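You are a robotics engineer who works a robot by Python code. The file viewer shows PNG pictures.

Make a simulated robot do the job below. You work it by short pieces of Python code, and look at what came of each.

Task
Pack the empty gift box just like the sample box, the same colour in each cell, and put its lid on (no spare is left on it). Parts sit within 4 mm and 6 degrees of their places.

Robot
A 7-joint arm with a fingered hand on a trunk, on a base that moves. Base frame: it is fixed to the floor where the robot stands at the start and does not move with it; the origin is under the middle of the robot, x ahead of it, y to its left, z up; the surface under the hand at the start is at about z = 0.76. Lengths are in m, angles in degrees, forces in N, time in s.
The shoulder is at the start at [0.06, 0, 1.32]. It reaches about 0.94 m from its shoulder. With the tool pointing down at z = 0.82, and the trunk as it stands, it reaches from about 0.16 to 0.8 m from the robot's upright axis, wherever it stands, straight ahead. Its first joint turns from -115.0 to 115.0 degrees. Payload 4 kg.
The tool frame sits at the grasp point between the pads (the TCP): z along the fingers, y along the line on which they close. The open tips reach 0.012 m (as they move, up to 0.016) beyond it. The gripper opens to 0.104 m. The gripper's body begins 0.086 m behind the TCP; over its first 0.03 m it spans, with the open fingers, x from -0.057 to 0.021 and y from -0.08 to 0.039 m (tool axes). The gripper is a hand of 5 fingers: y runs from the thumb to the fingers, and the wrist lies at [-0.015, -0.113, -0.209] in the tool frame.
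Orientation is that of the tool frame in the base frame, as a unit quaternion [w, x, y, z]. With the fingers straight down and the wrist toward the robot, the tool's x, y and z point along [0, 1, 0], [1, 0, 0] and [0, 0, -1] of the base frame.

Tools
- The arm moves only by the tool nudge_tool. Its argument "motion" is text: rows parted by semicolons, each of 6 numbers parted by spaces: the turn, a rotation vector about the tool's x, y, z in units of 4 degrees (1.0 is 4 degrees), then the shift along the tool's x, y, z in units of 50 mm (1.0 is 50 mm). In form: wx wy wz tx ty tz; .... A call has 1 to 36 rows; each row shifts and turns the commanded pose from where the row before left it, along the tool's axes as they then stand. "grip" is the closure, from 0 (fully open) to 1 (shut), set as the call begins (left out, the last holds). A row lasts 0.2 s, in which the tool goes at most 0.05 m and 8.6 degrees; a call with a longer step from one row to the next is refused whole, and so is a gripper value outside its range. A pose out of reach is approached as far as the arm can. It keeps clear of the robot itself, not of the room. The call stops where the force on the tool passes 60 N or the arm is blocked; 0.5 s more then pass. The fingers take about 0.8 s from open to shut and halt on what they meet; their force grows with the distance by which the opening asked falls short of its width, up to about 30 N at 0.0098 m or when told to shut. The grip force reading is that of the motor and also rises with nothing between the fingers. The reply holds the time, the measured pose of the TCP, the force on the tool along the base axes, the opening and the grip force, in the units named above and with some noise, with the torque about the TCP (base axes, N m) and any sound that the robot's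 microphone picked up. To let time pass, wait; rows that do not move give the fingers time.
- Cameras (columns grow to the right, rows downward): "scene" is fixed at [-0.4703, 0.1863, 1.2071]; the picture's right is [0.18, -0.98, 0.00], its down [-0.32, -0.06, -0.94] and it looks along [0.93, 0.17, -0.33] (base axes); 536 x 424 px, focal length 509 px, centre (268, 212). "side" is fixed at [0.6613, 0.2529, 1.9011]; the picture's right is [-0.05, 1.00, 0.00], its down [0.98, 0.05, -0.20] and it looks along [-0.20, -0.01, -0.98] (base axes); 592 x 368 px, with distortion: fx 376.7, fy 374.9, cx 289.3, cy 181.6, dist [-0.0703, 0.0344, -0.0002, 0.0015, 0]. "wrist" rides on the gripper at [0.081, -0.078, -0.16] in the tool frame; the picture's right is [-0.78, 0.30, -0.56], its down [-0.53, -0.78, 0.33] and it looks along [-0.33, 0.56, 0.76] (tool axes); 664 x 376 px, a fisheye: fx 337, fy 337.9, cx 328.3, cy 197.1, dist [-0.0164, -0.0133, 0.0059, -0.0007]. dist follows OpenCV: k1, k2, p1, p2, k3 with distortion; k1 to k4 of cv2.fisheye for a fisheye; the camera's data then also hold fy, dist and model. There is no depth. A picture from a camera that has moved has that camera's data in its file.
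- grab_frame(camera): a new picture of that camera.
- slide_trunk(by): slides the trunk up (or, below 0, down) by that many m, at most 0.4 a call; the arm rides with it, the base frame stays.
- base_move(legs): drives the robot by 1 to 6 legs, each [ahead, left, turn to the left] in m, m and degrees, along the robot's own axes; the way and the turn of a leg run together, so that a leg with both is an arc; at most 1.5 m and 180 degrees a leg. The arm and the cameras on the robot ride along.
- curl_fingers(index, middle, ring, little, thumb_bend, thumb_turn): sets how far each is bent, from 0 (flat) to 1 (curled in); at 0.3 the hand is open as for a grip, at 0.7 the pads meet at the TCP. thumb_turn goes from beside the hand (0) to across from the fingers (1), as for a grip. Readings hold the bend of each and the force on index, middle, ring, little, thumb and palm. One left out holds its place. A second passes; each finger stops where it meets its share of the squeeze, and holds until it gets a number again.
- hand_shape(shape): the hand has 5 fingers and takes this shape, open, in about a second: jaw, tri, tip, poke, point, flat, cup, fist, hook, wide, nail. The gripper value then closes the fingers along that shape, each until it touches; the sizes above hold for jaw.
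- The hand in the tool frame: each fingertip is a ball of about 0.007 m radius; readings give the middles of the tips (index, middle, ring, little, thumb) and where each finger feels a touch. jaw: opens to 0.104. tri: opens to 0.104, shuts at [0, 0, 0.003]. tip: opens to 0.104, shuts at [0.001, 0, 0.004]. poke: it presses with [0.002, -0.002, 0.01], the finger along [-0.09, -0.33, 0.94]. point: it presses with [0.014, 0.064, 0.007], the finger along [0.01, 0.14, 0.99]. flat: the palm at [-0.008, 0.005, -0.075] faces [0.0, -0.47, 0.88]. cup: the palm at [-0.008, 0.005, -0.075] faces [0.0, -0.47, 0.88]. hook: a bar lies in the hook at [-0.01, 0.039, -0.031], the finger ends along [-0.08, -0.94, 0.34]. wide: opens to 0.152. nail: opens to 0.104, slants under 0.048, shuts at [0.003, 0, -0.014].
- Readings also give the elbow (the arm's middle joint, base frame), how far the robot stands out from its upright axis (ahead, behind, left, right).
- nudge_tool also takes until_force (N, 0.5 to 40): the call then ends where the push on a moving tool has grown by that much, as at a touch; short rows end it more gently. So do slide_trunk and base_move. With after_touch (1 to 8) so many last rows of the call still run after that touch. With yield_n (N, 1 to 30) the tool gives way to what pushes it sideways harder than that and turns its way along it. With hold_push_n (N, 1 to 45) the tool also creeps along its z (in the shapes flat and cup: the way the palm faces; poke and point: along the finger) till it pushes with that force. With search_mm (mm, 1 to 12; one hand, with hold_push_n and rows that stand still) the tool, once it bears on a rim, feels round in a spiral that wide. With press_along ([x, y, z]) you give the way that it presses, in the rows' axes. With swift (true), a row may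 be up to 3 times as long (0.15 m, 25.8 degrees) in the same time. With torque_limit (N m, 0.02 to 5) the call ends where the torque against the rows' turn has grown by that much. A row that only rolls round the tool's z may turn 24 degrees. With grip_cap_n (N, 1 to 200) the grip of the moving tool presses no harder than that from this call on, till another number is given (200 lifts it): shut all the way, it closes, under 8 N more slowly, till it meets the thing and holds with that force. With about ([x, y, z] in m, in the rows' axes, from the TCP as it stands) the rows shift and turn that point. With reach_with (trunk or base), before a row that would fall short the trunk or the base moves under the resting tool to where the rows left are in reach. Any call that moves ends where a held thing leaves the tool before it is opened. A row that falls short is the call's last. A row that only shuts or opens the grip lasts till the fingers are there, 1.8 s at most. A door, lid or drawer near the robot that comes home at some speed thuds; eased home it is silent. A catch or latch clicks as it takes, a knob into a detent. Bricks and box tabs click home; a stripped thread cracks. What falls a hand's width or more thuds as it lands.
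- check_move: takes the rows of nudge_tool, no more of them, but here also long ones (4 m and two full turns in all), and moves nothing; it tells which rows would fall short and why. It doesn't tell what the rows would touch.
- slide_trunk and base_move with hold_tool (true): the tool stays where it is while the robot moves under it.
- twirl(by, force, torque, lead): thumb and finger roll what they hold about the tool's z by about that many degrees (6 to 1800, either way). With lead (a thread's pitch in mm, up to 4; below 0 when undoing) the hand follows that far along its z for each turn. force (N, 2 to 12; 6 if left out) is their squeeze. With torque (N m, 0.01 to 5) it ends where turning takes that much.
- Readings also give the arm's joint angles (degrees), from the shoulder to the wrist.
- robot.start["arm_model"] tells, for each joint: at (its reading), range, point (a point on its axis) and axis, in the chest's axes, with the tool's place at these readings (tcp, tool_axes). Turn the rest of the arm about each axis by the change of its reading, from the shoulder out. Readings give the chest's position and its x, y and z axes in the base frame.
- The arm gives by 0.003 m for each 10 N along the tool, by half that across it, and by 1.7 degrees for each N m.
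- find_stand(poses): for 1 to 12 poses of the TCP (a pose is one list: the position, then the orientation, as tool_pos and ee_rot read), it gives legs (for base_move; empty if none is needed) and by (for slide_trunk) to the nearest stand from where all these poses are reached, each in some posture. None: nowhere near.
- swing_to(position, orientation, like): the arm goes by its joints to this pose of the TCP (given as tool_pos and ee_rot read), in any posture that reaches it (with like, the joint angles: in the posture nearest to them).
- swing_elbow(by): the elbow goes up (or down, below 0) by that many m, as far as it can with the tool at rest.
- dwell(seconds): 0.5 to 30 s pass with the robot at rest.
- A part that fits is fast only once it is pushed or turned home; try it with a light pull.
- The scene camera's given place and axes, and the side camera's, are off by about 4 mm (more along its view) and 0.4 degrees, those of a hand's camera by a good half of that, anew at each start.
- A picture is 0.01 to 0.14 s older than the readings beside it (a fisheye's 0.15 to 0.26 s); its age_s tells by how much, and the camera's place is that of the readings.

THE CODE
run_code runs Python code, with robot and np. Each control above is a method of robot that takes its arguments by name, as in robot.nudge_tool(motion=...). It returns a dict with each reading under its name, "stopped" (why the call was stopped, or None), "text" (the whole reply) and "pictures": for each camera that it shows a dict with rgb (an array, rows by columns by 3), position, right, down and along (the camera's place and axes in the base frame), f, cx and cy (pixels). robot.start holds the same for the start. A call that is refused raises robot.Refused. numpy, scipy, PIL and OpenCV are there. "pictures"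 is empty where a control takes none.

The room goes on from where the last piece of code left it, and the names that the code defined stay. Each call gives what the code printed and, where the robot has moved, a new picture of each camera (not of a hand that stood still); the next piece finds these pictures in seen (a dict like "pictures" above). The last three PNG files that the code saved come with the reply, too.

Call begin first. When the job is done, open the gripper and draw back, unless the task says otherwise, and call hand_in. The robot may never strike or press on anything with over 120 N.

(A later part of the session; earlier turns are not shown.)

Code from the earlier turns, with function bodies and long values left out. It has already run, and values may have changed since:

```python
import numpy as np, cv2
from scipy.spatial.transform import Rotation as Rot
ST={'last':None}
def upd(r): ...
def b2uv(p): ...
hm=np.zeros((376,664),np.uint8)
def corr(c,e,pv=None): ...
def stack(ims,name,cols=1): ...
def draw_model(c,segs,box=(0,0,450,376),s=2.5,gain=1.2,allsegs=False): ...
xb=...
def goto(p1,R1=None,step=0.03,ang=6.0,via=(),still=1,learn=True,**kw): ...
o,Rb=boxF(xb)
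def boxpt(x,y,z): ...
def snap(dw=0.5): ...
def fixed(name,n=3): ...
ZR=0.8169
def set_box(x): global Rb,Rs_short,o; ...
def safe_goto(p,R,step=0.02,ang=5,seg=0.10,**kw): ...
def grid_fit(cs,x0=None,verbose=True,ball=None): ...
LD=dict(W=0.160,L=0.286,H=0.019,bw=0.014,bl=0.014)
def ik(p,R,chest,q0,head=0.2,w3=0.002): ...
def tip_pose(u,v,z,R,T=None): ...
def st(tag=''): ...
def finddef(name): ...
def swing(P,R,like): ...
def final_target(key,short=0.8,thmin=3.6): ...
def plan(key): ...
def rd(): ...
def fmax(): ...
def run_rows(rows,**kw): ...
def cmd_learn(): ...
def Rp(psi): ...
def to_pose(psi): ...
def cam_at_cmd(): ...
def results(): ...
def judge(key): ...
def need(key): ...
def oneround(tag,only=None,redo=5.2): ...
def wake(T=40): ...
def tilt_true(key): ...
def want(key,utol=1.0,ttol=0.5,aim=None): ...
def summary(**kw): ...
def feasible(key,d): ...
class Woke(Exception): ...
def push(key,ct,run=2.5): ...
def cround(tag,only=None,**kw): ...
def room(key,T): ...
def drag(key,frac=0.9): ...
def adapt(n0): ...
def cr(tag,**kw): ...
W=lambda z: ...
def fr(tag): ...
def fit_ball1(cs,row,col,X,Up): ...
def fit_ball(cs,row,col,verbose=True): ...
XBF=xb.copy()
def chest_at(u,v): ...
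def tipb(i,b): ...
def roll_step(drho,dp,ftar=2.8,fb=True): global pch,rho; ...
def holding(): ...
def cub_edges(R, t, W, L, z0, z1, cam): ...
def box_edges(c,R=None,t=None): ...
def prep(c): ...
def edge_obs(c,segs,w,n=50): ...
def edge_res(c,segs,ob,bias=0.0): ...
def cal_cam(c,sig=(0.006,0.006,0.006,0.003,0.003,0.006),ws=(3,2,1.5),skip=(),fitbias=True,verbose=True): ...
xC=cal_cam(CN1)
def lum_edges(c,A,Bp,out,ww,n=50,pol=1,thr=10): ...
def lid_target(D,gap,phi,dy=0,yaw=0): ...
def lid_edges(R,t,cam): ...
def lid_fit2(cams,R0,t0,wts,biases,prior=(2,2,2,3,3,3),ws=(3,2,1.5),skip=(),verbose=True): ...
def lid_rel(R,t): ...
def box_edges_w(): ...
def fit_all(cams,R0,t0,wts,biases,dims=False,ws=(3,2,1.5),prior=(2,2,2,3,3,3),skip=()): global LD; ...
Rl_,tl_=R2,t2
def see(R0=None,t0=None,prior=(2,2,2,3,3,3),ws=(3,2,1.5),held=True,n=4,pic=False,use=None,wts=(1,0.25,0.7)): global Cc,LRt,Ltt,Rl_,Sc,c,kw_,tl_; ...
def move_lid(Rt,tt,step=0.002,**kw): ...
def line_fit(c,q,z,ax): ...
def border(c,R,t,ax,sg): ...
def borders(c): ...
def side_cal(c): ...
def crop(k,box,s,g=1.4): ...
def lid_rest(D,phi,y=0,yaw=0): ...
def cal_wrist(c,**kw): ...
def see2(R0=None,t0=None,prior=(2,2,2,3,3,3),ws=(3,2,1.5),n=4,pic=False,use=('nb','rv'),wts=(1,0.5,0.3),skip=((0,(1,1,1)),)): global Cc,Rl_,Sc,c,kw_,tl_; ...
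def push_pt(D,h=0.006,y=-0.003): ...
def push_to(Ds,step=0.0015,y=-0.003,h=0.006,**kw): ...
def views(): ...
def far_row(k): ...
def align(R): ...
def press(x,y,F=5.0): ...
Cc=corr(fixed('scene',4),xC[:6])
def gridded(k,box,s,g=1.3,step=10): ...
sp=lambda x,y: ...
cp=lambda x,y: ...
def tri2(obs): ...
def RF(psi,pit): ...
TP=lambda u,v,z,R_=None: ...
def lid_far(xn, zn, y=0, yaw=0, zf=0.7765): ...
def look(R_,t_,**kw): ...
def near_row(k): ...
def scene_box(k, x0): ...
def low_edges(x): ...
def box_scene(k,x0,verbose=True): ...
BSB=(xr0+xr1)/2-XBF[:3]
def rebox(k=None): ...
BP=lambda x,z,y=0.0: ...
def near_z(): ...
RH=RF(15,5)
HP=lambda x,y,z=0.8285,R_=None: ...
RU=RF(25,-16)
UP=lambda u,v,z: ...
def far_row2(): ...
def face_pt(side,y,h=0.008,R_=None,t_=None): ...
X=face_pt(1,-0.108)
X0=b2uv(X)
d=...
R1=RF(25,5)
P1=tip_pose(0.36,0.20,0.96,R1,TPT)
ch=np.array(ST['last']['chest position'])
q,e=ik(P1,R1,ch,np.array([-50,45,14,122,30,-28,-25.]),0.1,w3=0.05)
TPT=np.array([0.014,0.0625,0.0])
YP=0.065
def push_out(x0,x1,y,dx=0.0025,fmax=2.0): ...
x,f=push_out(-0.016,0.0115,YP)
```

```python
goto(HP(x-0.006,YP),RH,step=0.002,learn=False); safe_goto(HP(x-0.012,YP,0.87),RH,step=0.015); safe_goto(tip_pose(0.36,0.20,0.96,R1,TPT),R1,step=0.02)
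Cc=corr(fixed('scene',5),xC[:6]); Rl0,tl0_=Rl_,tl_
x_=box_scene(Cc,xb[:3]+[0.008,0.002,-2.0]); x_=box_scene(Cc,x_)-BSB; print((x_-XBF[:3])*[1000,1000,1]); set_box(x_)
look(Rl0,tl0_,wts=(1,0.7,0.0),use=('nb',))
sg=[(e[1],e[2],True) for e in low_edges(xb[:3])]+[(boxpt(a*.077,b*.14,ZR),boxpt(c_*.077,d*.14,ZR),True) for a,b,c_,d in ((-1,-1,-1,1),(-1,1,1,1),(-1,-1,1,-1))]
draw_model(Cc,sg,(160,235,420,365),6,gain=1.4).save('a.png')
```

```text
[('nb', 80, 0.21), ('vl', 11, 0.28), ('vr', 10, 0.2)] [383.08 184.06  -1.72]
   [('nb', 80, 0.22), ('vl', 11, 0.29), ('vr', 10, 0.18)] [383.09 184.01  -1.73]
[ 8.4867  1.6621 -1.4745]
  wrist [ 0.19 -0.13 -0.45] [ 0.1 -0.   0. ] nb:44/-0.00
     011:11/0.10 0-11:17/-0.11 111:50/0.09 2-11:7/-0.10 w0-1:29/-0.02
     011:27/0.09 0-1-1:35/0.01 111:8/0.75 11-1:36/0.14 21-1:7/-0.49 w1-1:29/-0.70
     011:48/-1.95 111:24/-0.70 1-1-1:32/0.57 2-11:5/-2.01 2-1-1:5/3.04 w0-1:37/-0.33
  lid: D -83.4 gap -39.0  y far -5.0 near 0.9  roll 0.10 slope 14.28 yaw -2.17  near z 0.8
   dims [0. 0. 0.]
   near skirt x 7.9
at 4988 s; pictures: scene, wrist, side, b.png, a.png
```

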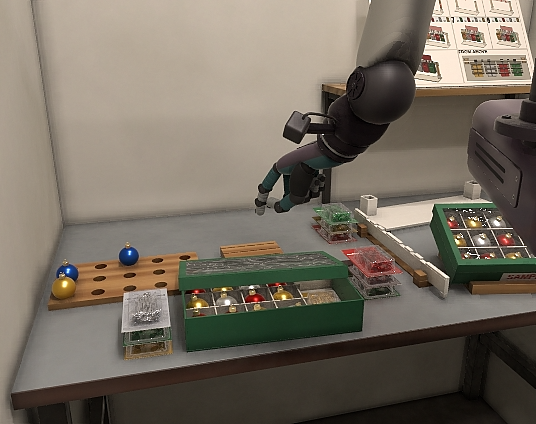

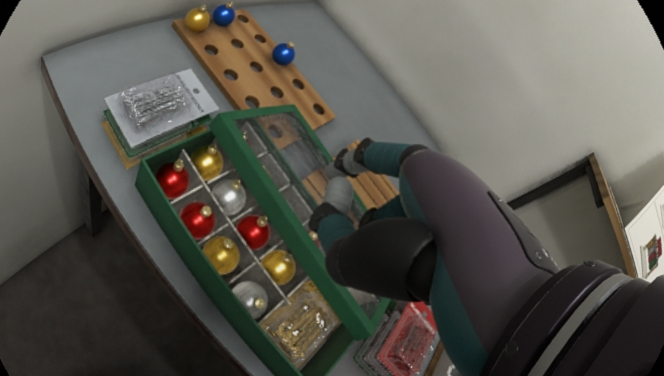

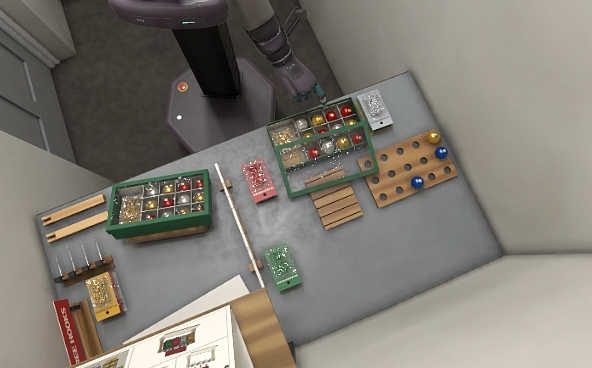

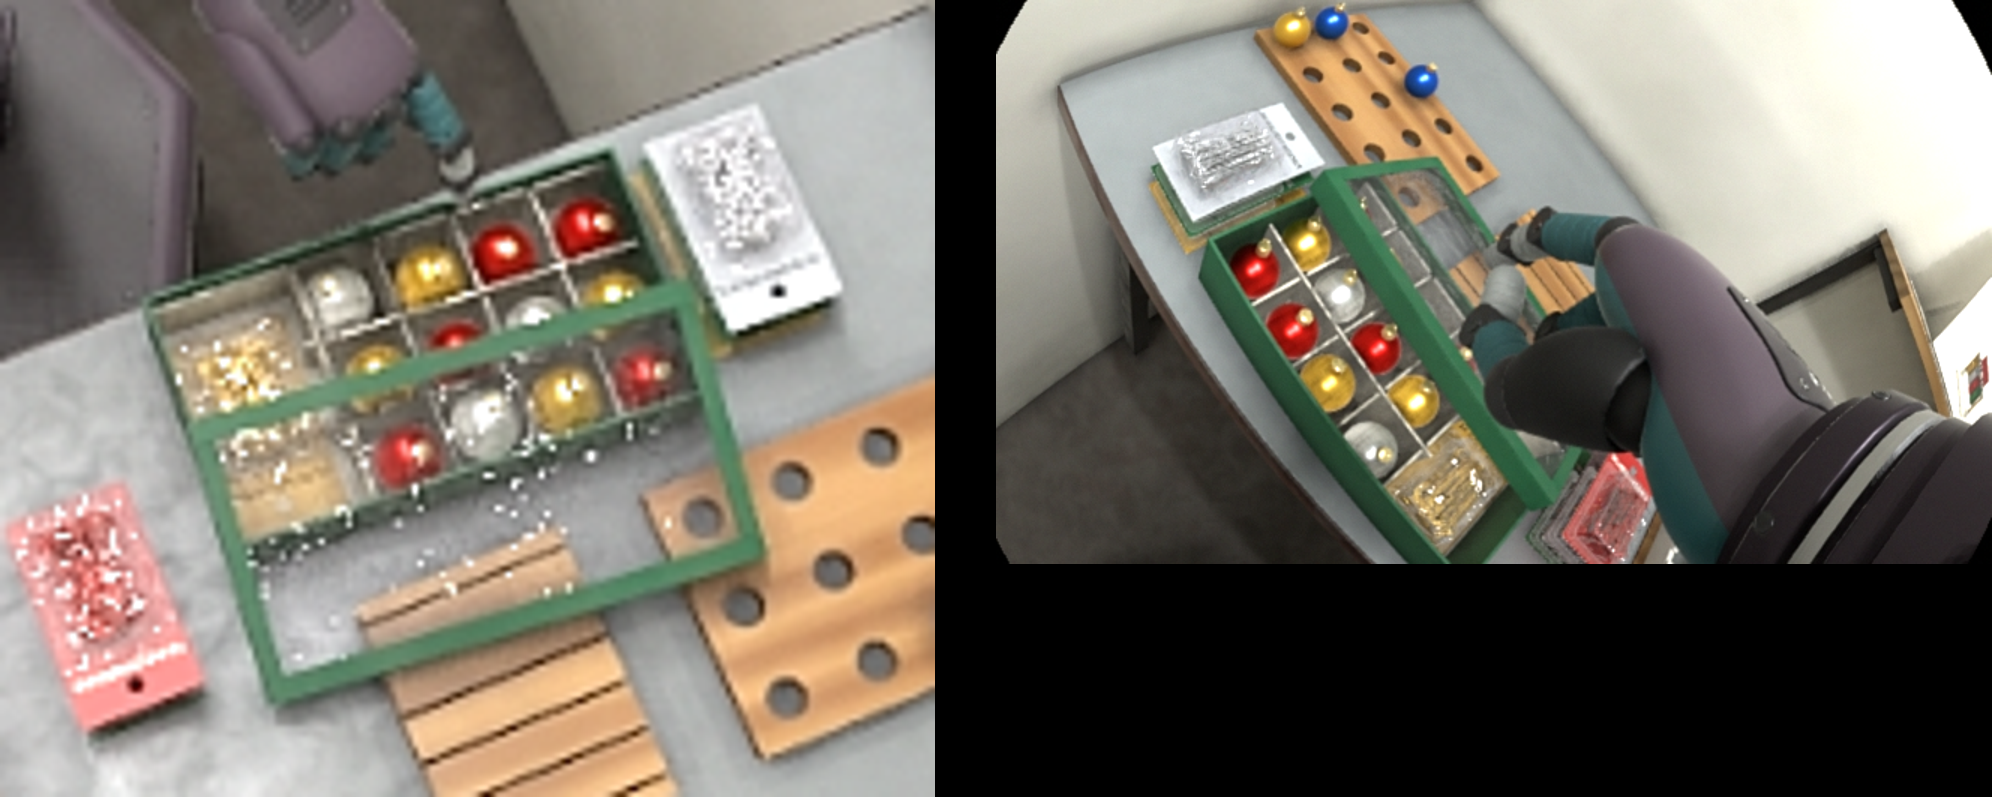

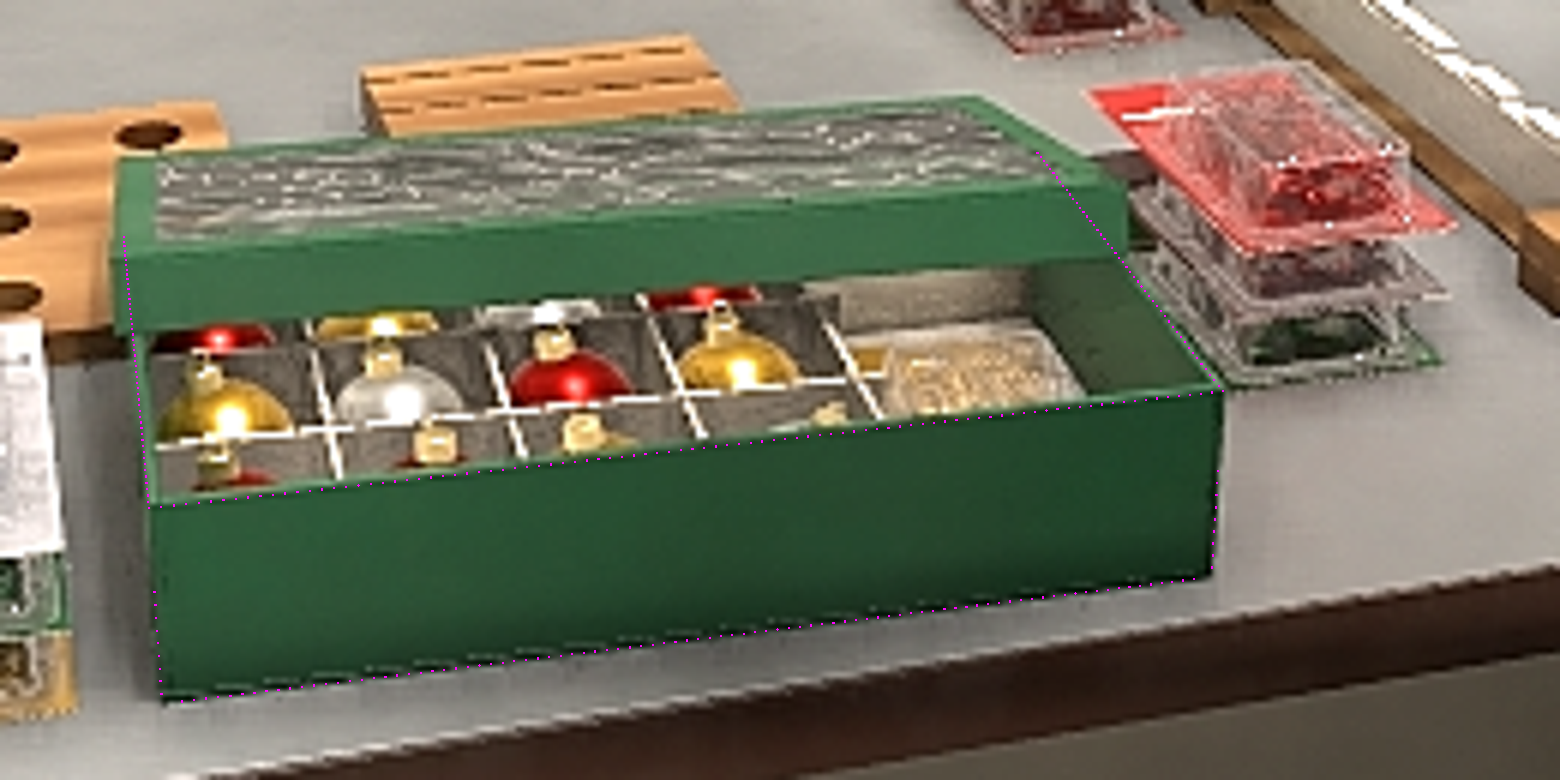

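```python
YP=-0.020
safe_goto(HP(-0.008,YP,0.87),RH,step=0.02); safe_goto(HP(-0.006,YP),RH,step=0.008); st()
x,f=push_out(-0.003,0.017,YP,fmax=0.7)
xr=rebox(); set_box(xr)
look(*lid_far(x+0.008,0,0,-1.6,zf=0.7785),wts=(1,0.7,0.0),use=('nb',))
```

```text
index at [377.3 162.4 827.3] F [-0.3 -0.5 -0.8] ff [0.0, 0.0, 0.0, 0.0, 0.1, 0.0] bend [0.29, 1.0, 1.0, 1.0, 0.98, 0.87]  
-0.5:0.1 2.0:0.1 4.5:0.1 7.0:0.2 9.5:0.1 12.0:0.2 14.5:0.1 17.0:0.3
   [('nb', 80, 0.21), ('vl', 11, 0.27), ('vr', 10, 0.2)] [383.13 183.99  -1.74]
   box moved by [ 8.52  1.64 -1.48]
  wrist [ 0.04  0.03 -0.02] [-1.2 -0.  -0.4] nb:20/-0.01
     011:10/0.01 0-11:8/-0.10 111:34/0.00 2-11:8/-0.12 2-1-1:7/-0.03 w0-1:32/-0.01
     011:29/0.08 0-1-1:35/-0.08 11-1:24/-0.04 21-1:8/-0.27 w1-1:28/-0.66
     011:19/-2.15 111:37/-2.49 2-11:11/0.07 w0-1:20/-2.54
  lid: D -99.8 gap -38.7  y far -1.8 near 0.1  roll 0.08 slope 14.35 yaw -0.70  near z 1.3
   dims [-0. -0. -0.]
   near skirt x 24.2
at 4998 s; pictures: scene, wrist, side, a.png, b.png
```

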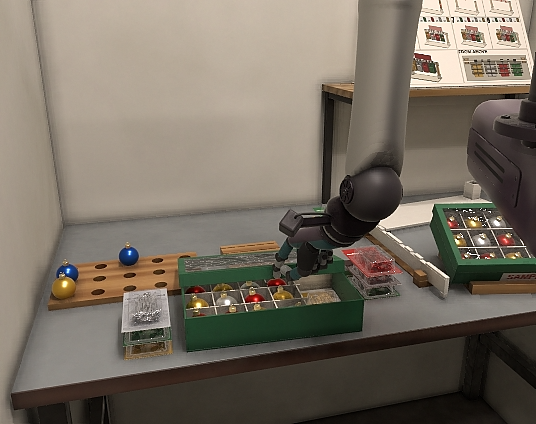

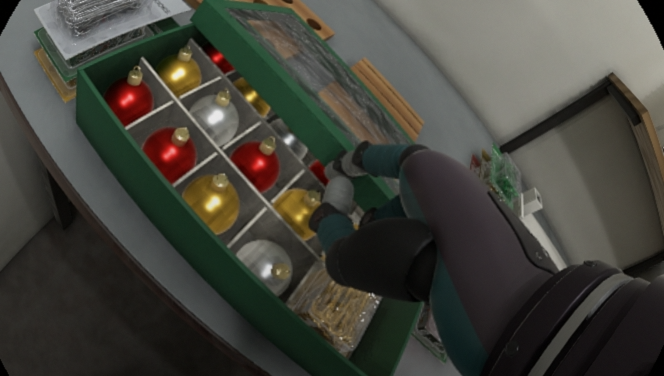

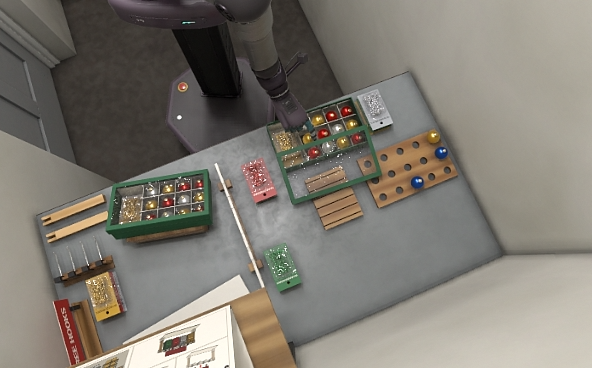

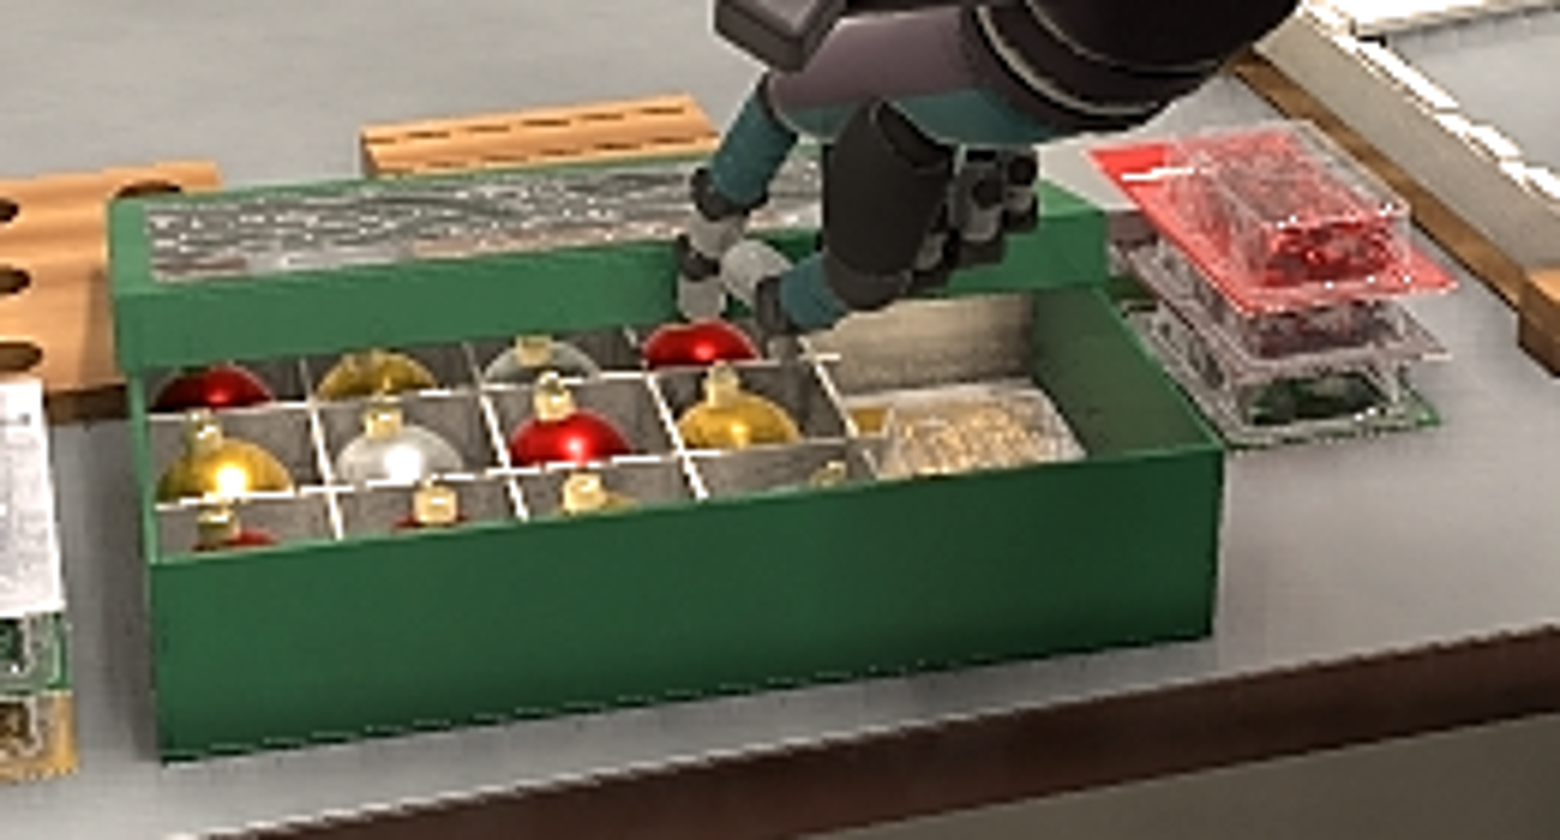

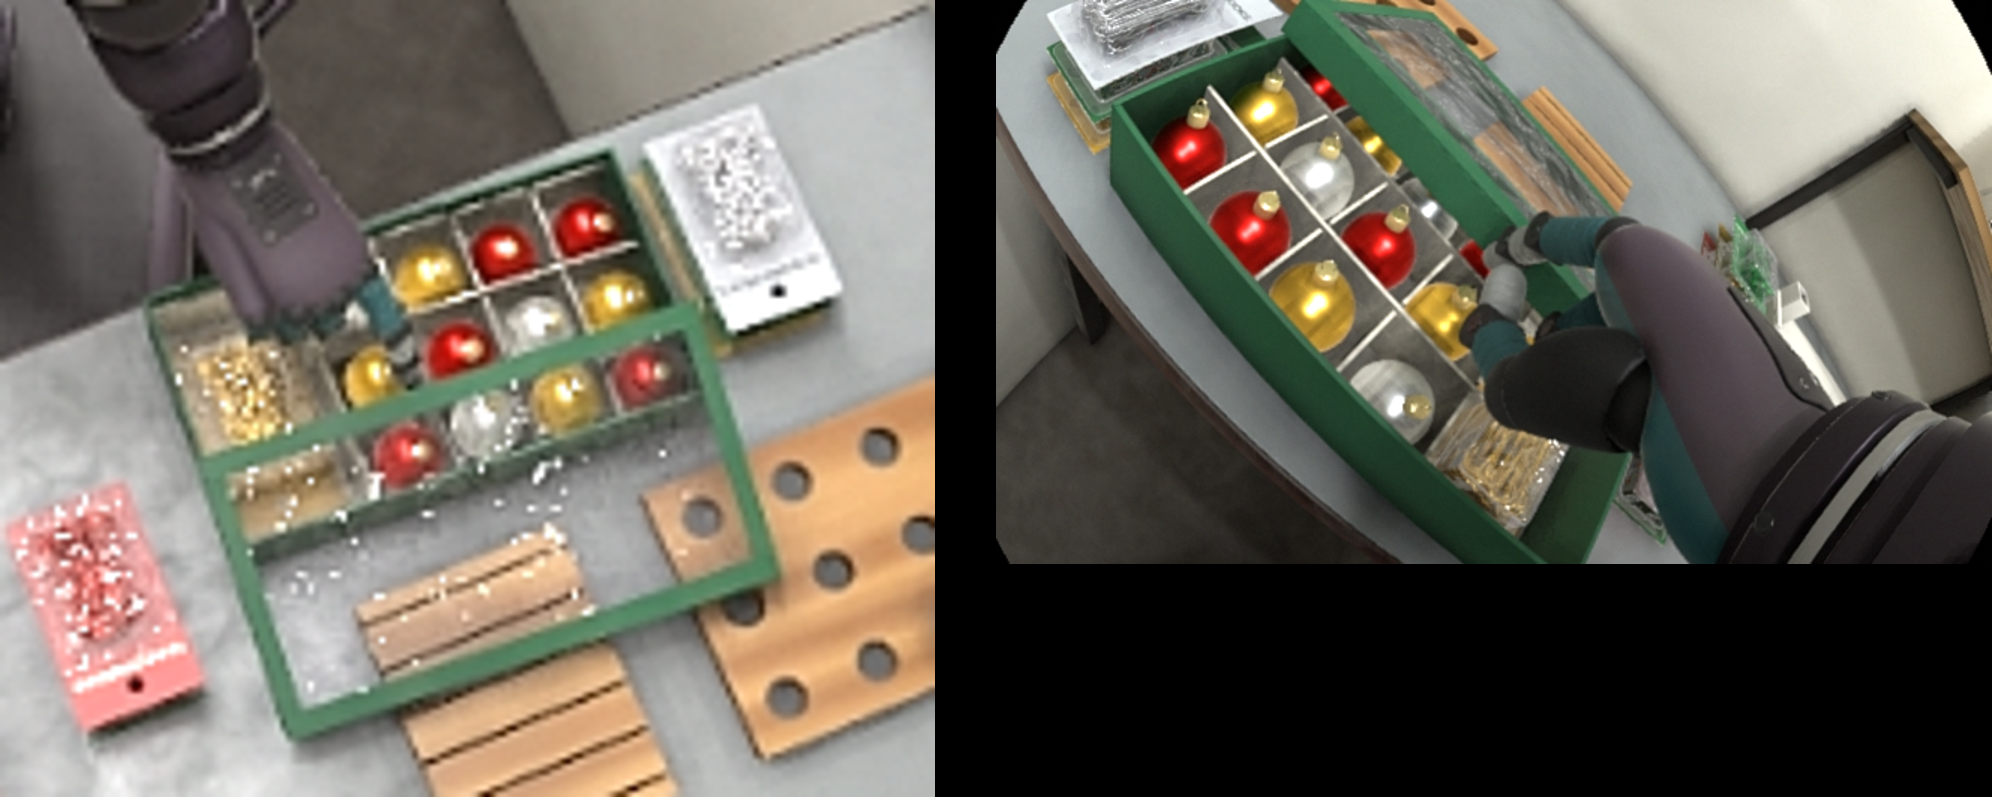

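```python
def shift_y(x,y0,y1): goto(HP(x-0.004,y0),RH,step=0.002,learn=False,still=0); goto(HP(x-0.0045,y1),RH,step=0.006,learn=False)
shift_y(x,YP,0.010); YP=0.010
x,f=push_out(x-0.0025,0.027,YP,fmax=0.7)
xr=rebox(); set_box(xr)
look(*lid_far(x+0.0072,0,0,-0.8,zf=0.7785),wts=(1,0.7,0.0),use=('nb',))
```

```text
17.0:0.0 19.5:0.1 22.0:0.1 24.5:0.2 27.0:0.2
   [('nb', 80, 0.2), ('vl', 11, 0.26), ('vr', 10, 0.21)] [383.14 183.97  -1.75]
   box moved by [ 8.53  1.63 -1.5 ]
  wrist [0.   0.04 0.05] [-1.1 -0.  -0.3] nb:18/0.01
     011:10/-0.01 0-11:16/-0.09 111:29/0.01 2-11:8/-0.21 2-1-1:8/-0.47 w0-1:30/-0.00
     011:30/0.04 0-1-1:35/0.01 11-1:34/0.20 21-1:8/-0.14 2-1-1:5/0.50 w0-1:37/0.20 w1-1:25/-0.51
     011:46/-2.12 111:28/-2.09 1-1-1:13/1.93 2-11:17/-0.60 w0-1:26/-1.47
  lid: D -108.0 gap -38.1  y far -2.3 near 0.2  roll 0.22 slope 14.32 yaw -0.93  near z 1.8
   dims [ 0. -0.  0.]
   near skirt x 32.4
at 5005 s; pictures: scene, wrist, side, a.png, b.png
```

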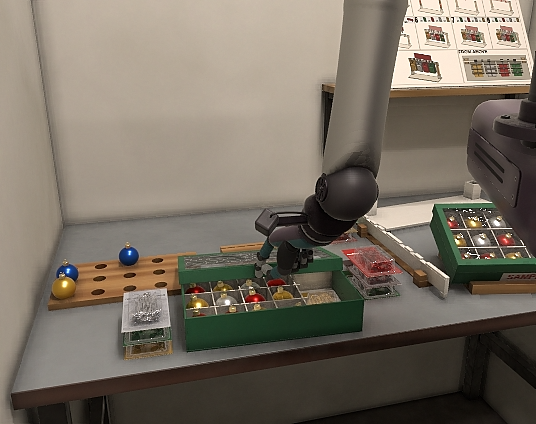

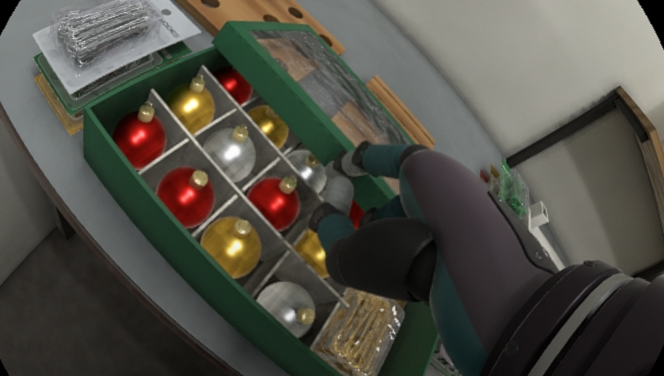

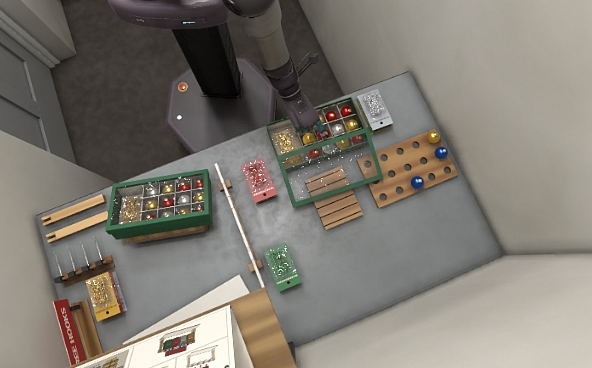

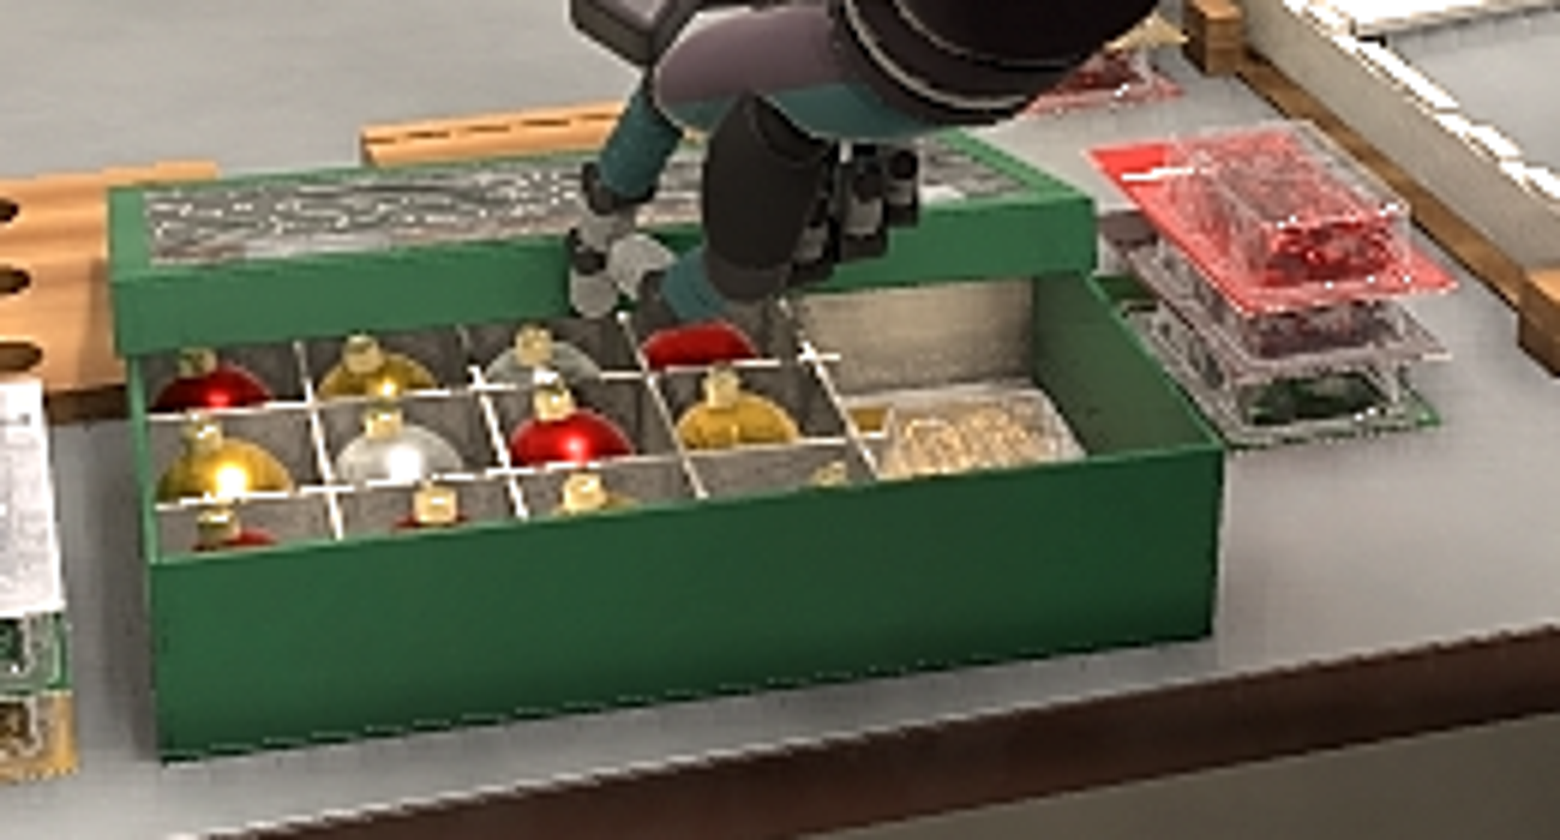

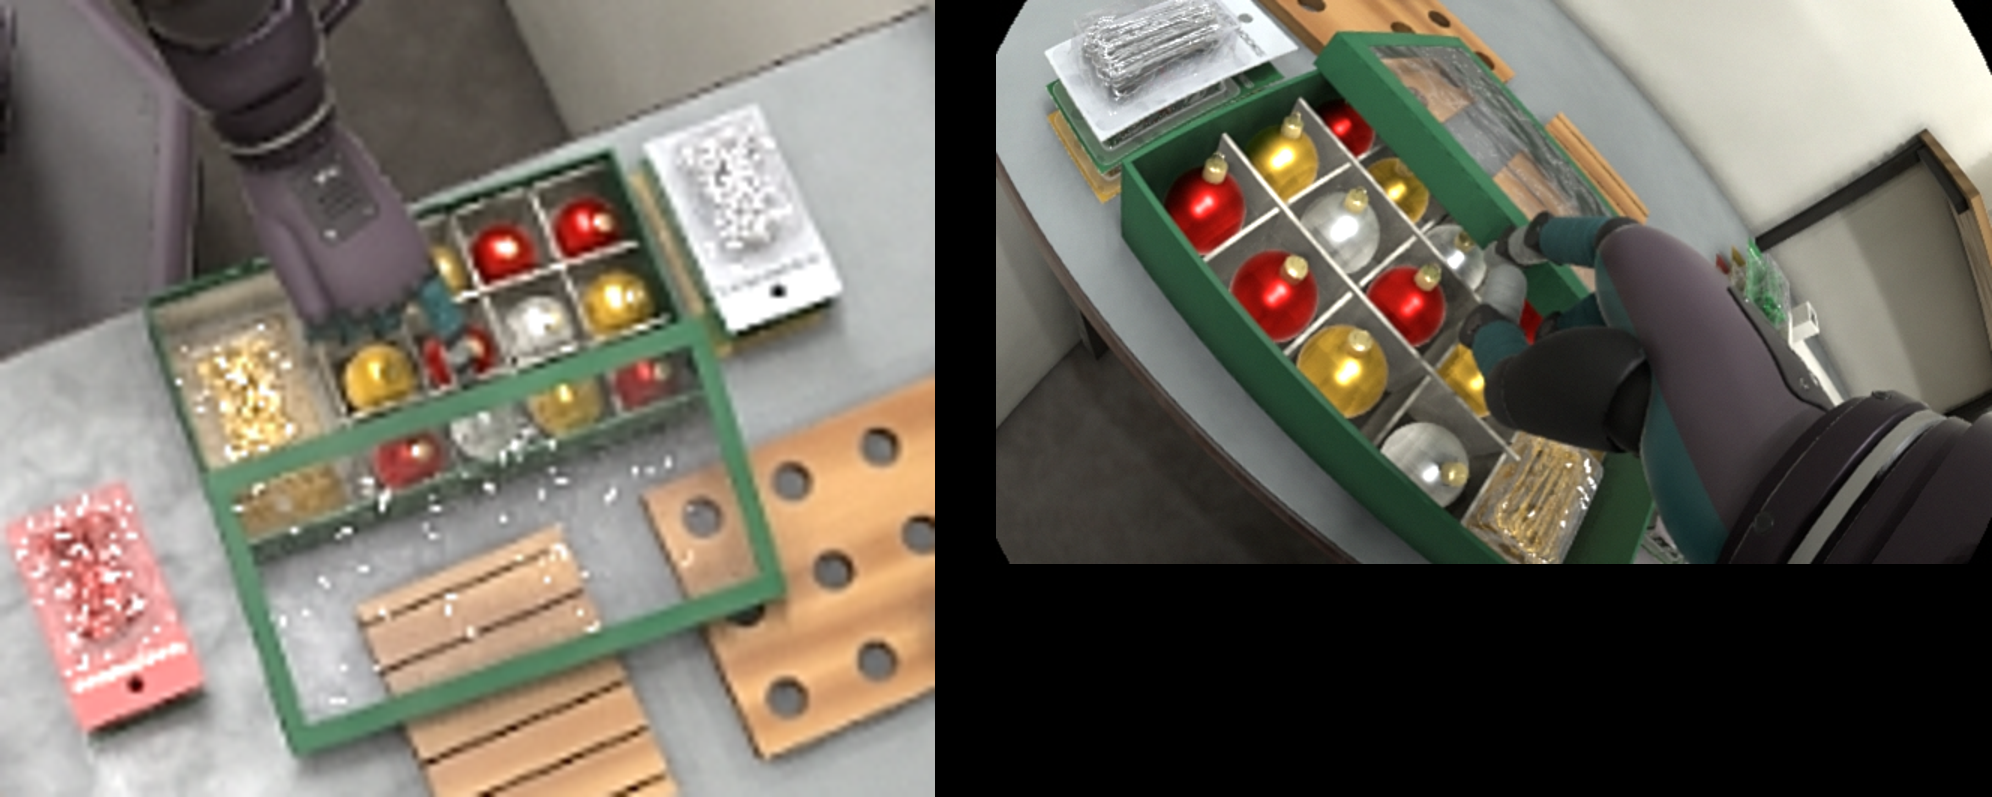

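```python
def stage(x,y0,x1,yaw_goal=-0.4):
    e=Rot.from_matrix(Rb.T@Rl_).as_euler('xyz',degrees=True)[2]; y=float(np.clip(0.003-0.011*(yaw_goal-e)*0.020/(x1-x),-0.012,0.018)); print('push at y',round(y*1000,1))
    shift_y(x,y0,y); x,f=push_out(x-0.0025,x1,y,fmax=0.7); set_box(rebox())
    look(*lid_far(x+0.006,0,0,yaw_goal*0.5+e*0.5,zf=0.7785),wts=(1,0.7,0.0),use=('nb',)); return x,y
x,YP=stage(x,YP,0.0445)
x,YP=stage(x,YP,0.0595)
```

```text
push at y -3.6
27.0:0.2 29.5:0.1 32.0:0.2 34.5:0.0 37.0:0.2 39.5:0.1 42.0:0.1 44.5:0.2
   [('nb', 80, 0.21), ('vl', 11, 0.27), ('vr', 10, 0.21)] [383.16 183.96  -1.76]
   box moved by [ 8.55  1.61 -1.51]
  wrist [0.03 0.04 0.02] [-1.3 -0.  -0.3] nb:20/-0.00
     01-1:11/-0.10 0-11:14/-0.01 111:31/-0.02 211:8/0.24 2-1-1:8/-0.22 w0-1:29/0.01
     011:34/0.03 0-1-1:35/0.01 111:7/1.14 11-1:39/-0.16 21-1:8/0.23 w0-1:33/-0.44 w1-1:28/-0.76
     011:46/-1.22 111:35/-1.53 1-1-1:7/1.99 2-11:17/0.31 w0-1:30/-1.53
  lid: D -127.0 gap -38.5  y far -0.9 near -0.7  roll 0.12 slope 14.30 yaw -0.09  near z 1.4
   dims [ 0.  0. -0.]
   near skirt x 51.4
push at y 7.5
44.5:0.1 47.0:0.2 49.5:0.1 52.0:0.2 54.5:0.2 57.0:0.1 59.5:0.1
   [('nb', 80, 0.21), ('vl', 11, 0.25), ('vr', 10, 0.21)] [383.16 183.97  -1.76]
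   box moved by [ 8.55  1.62 -1.5 ]
  wrist [ 0.03  0.02 -0.01] [-0.9 -0.  -0.1] nb:15/-0.00
     01-1:10/-0.00 0-11:17/-0.00 111:28/0.03 211:8/0.11 2-1-1:8/-0.26 w0-1:29/-0.01
     011:35/-0.10 0-1-1:35/0.01 1-1-1:27/0.13 21-1:8/-0.03 2-11:6/0.05 w0-1:5/-0.53 w1-1:28/-0.81
     011:44/-1.62 111:31/-2.20 2-11:15/0.41 w0-1:26/-2.18
  lid: D -142.6 gap -38.6  y far -0.8 near -0.6  roll 0.18 slope 14.30 yaw -0.07  near z 1.2
   dims [0. 0. 0.]
   near skirt x 67.0
at 5021 s; pictures: scene, wrist, side, a.png, b.png
```

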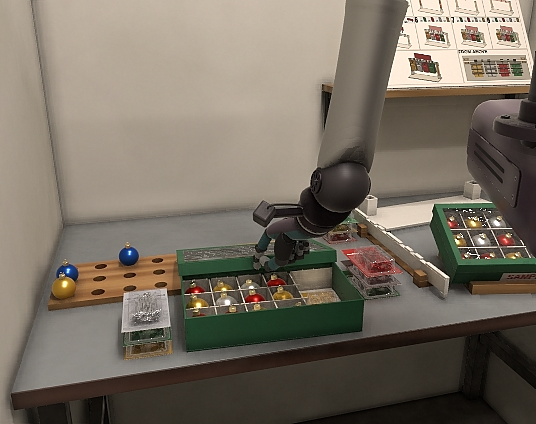

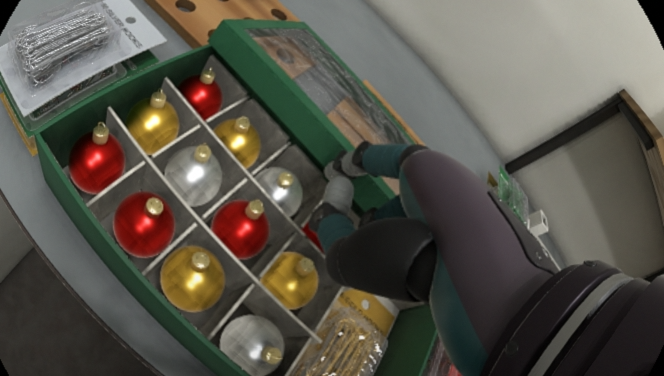

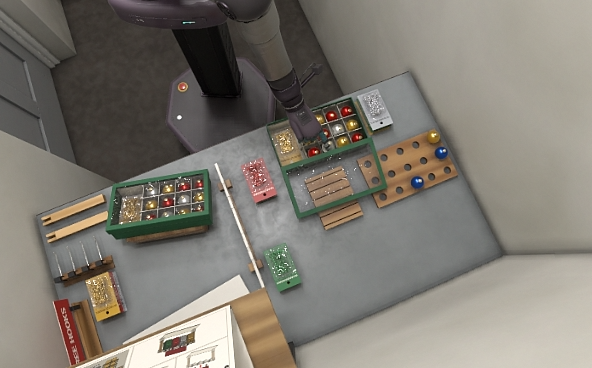

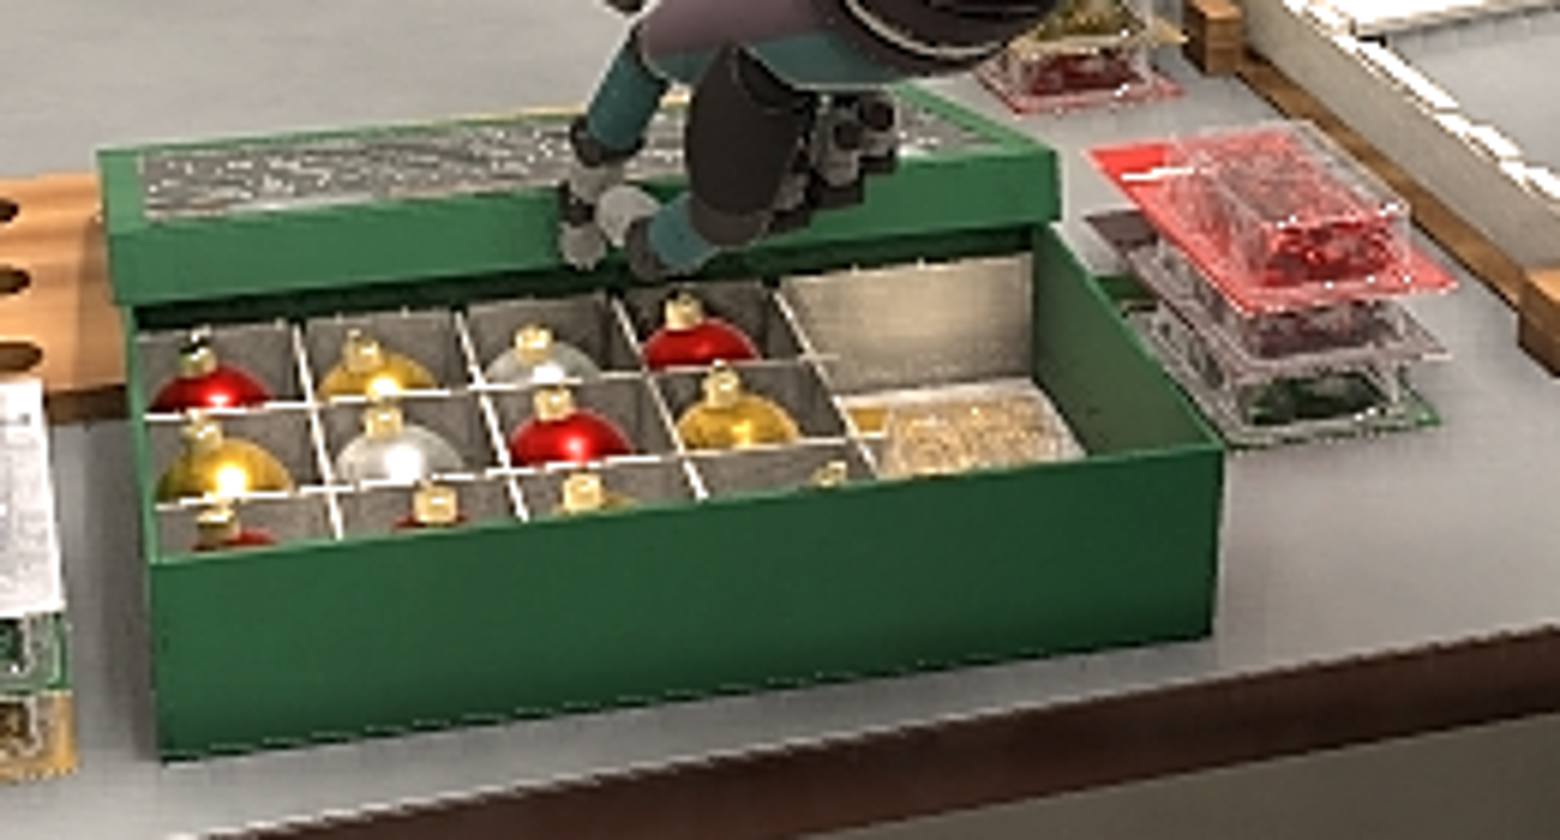

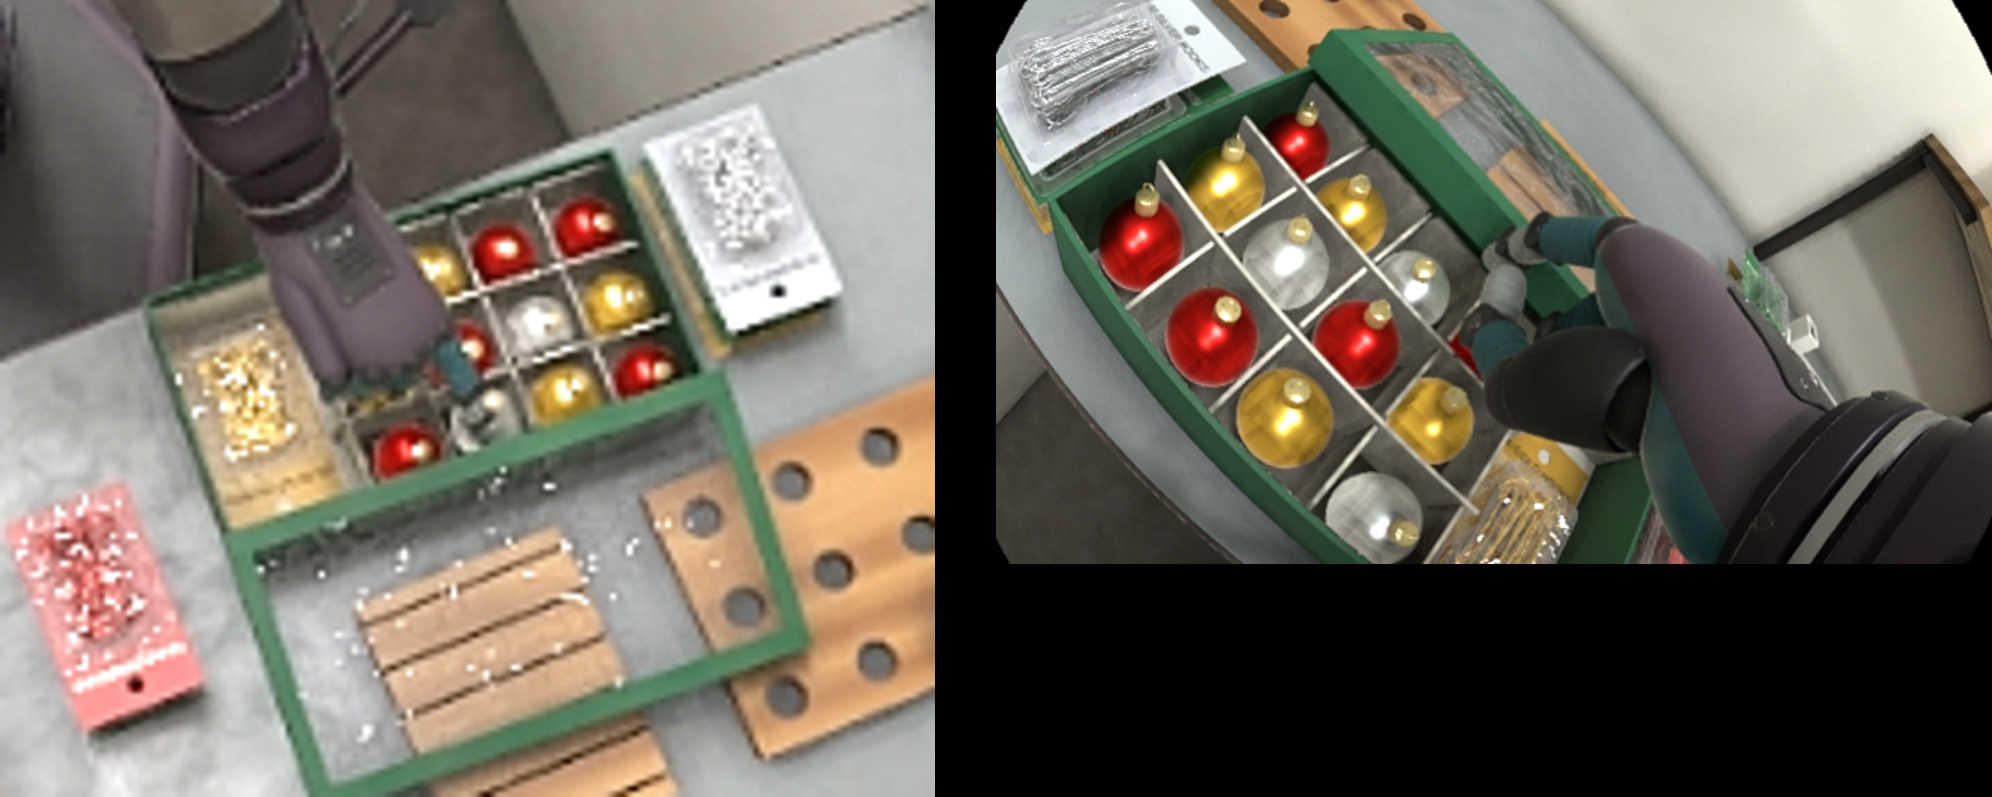

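```python
import cv2
hm_poke=hm.copy()
m=np.zeros_like(hm,dtype=np.uint8); cv2.fillPoly(m,[np.array([(415,143),(360,137),(335,150),(320,168),(322,195),(308,212),(308,228),(324,255),(325,280),(345,295),(420,305),(430,345),(455,376),(664,376),(664,258),(560,258),(500,188),(450,153)],np.int32)],1); hm=cv2.dilate(m,np.ones((7,7),np.uint8)).astype(hm_poke.dtype)*hm_poke.max()
print(finddef('occluded'))
goto(HP(x-0.005,YP),RH,step=0.002,learn=False); safe_goto(HP(x-0.008,YP,0.86),RH,step=0.01)
VN=[((0.06,-0.02,0.86),RF(15,3)),((0.085,-0.01,0.862),RF(40,0)),((0.10,0.04,0.862),RF(62,0)),((0.07,0.01,0.86),RF(28,2))]
def views_now():
    out=[]
    for X,R_ in VN: safe_goto(HP(*X,R_=R_),R_,step=0.015,ang=4); out.append(snap())
    return out
VV=views_now(); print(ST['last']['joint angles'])
xg=grid_fit(VV); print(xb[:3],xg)
stack([crop(k,(0,30,420,376),2.3,1.3) for k in VV],'a.png',2)
```

```text
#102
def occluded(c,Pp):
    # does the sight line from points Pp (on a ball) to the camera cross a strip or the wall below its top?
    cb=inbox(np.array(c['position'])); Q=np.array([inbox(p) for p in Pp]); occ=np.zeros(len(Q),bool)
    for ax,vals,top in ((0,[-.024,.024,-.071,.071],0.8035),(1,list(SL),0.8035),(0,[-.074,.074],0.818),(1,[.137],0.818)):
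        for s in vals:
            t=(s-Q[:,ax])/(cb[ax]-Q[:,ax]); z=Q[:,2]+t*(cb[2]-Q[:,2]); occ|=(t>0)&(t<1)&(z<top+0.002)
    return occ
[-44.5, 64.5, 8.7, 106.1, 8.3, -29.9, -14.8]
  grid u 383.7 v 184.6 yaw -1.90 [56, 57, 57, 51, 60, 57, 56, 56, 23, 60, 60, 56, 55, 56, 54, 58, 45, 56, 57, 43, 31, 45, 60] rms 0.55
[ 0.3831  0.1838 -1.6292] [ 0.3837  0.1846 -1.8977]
at 5032 s; pictures: scene, wrist, side, a.png
```

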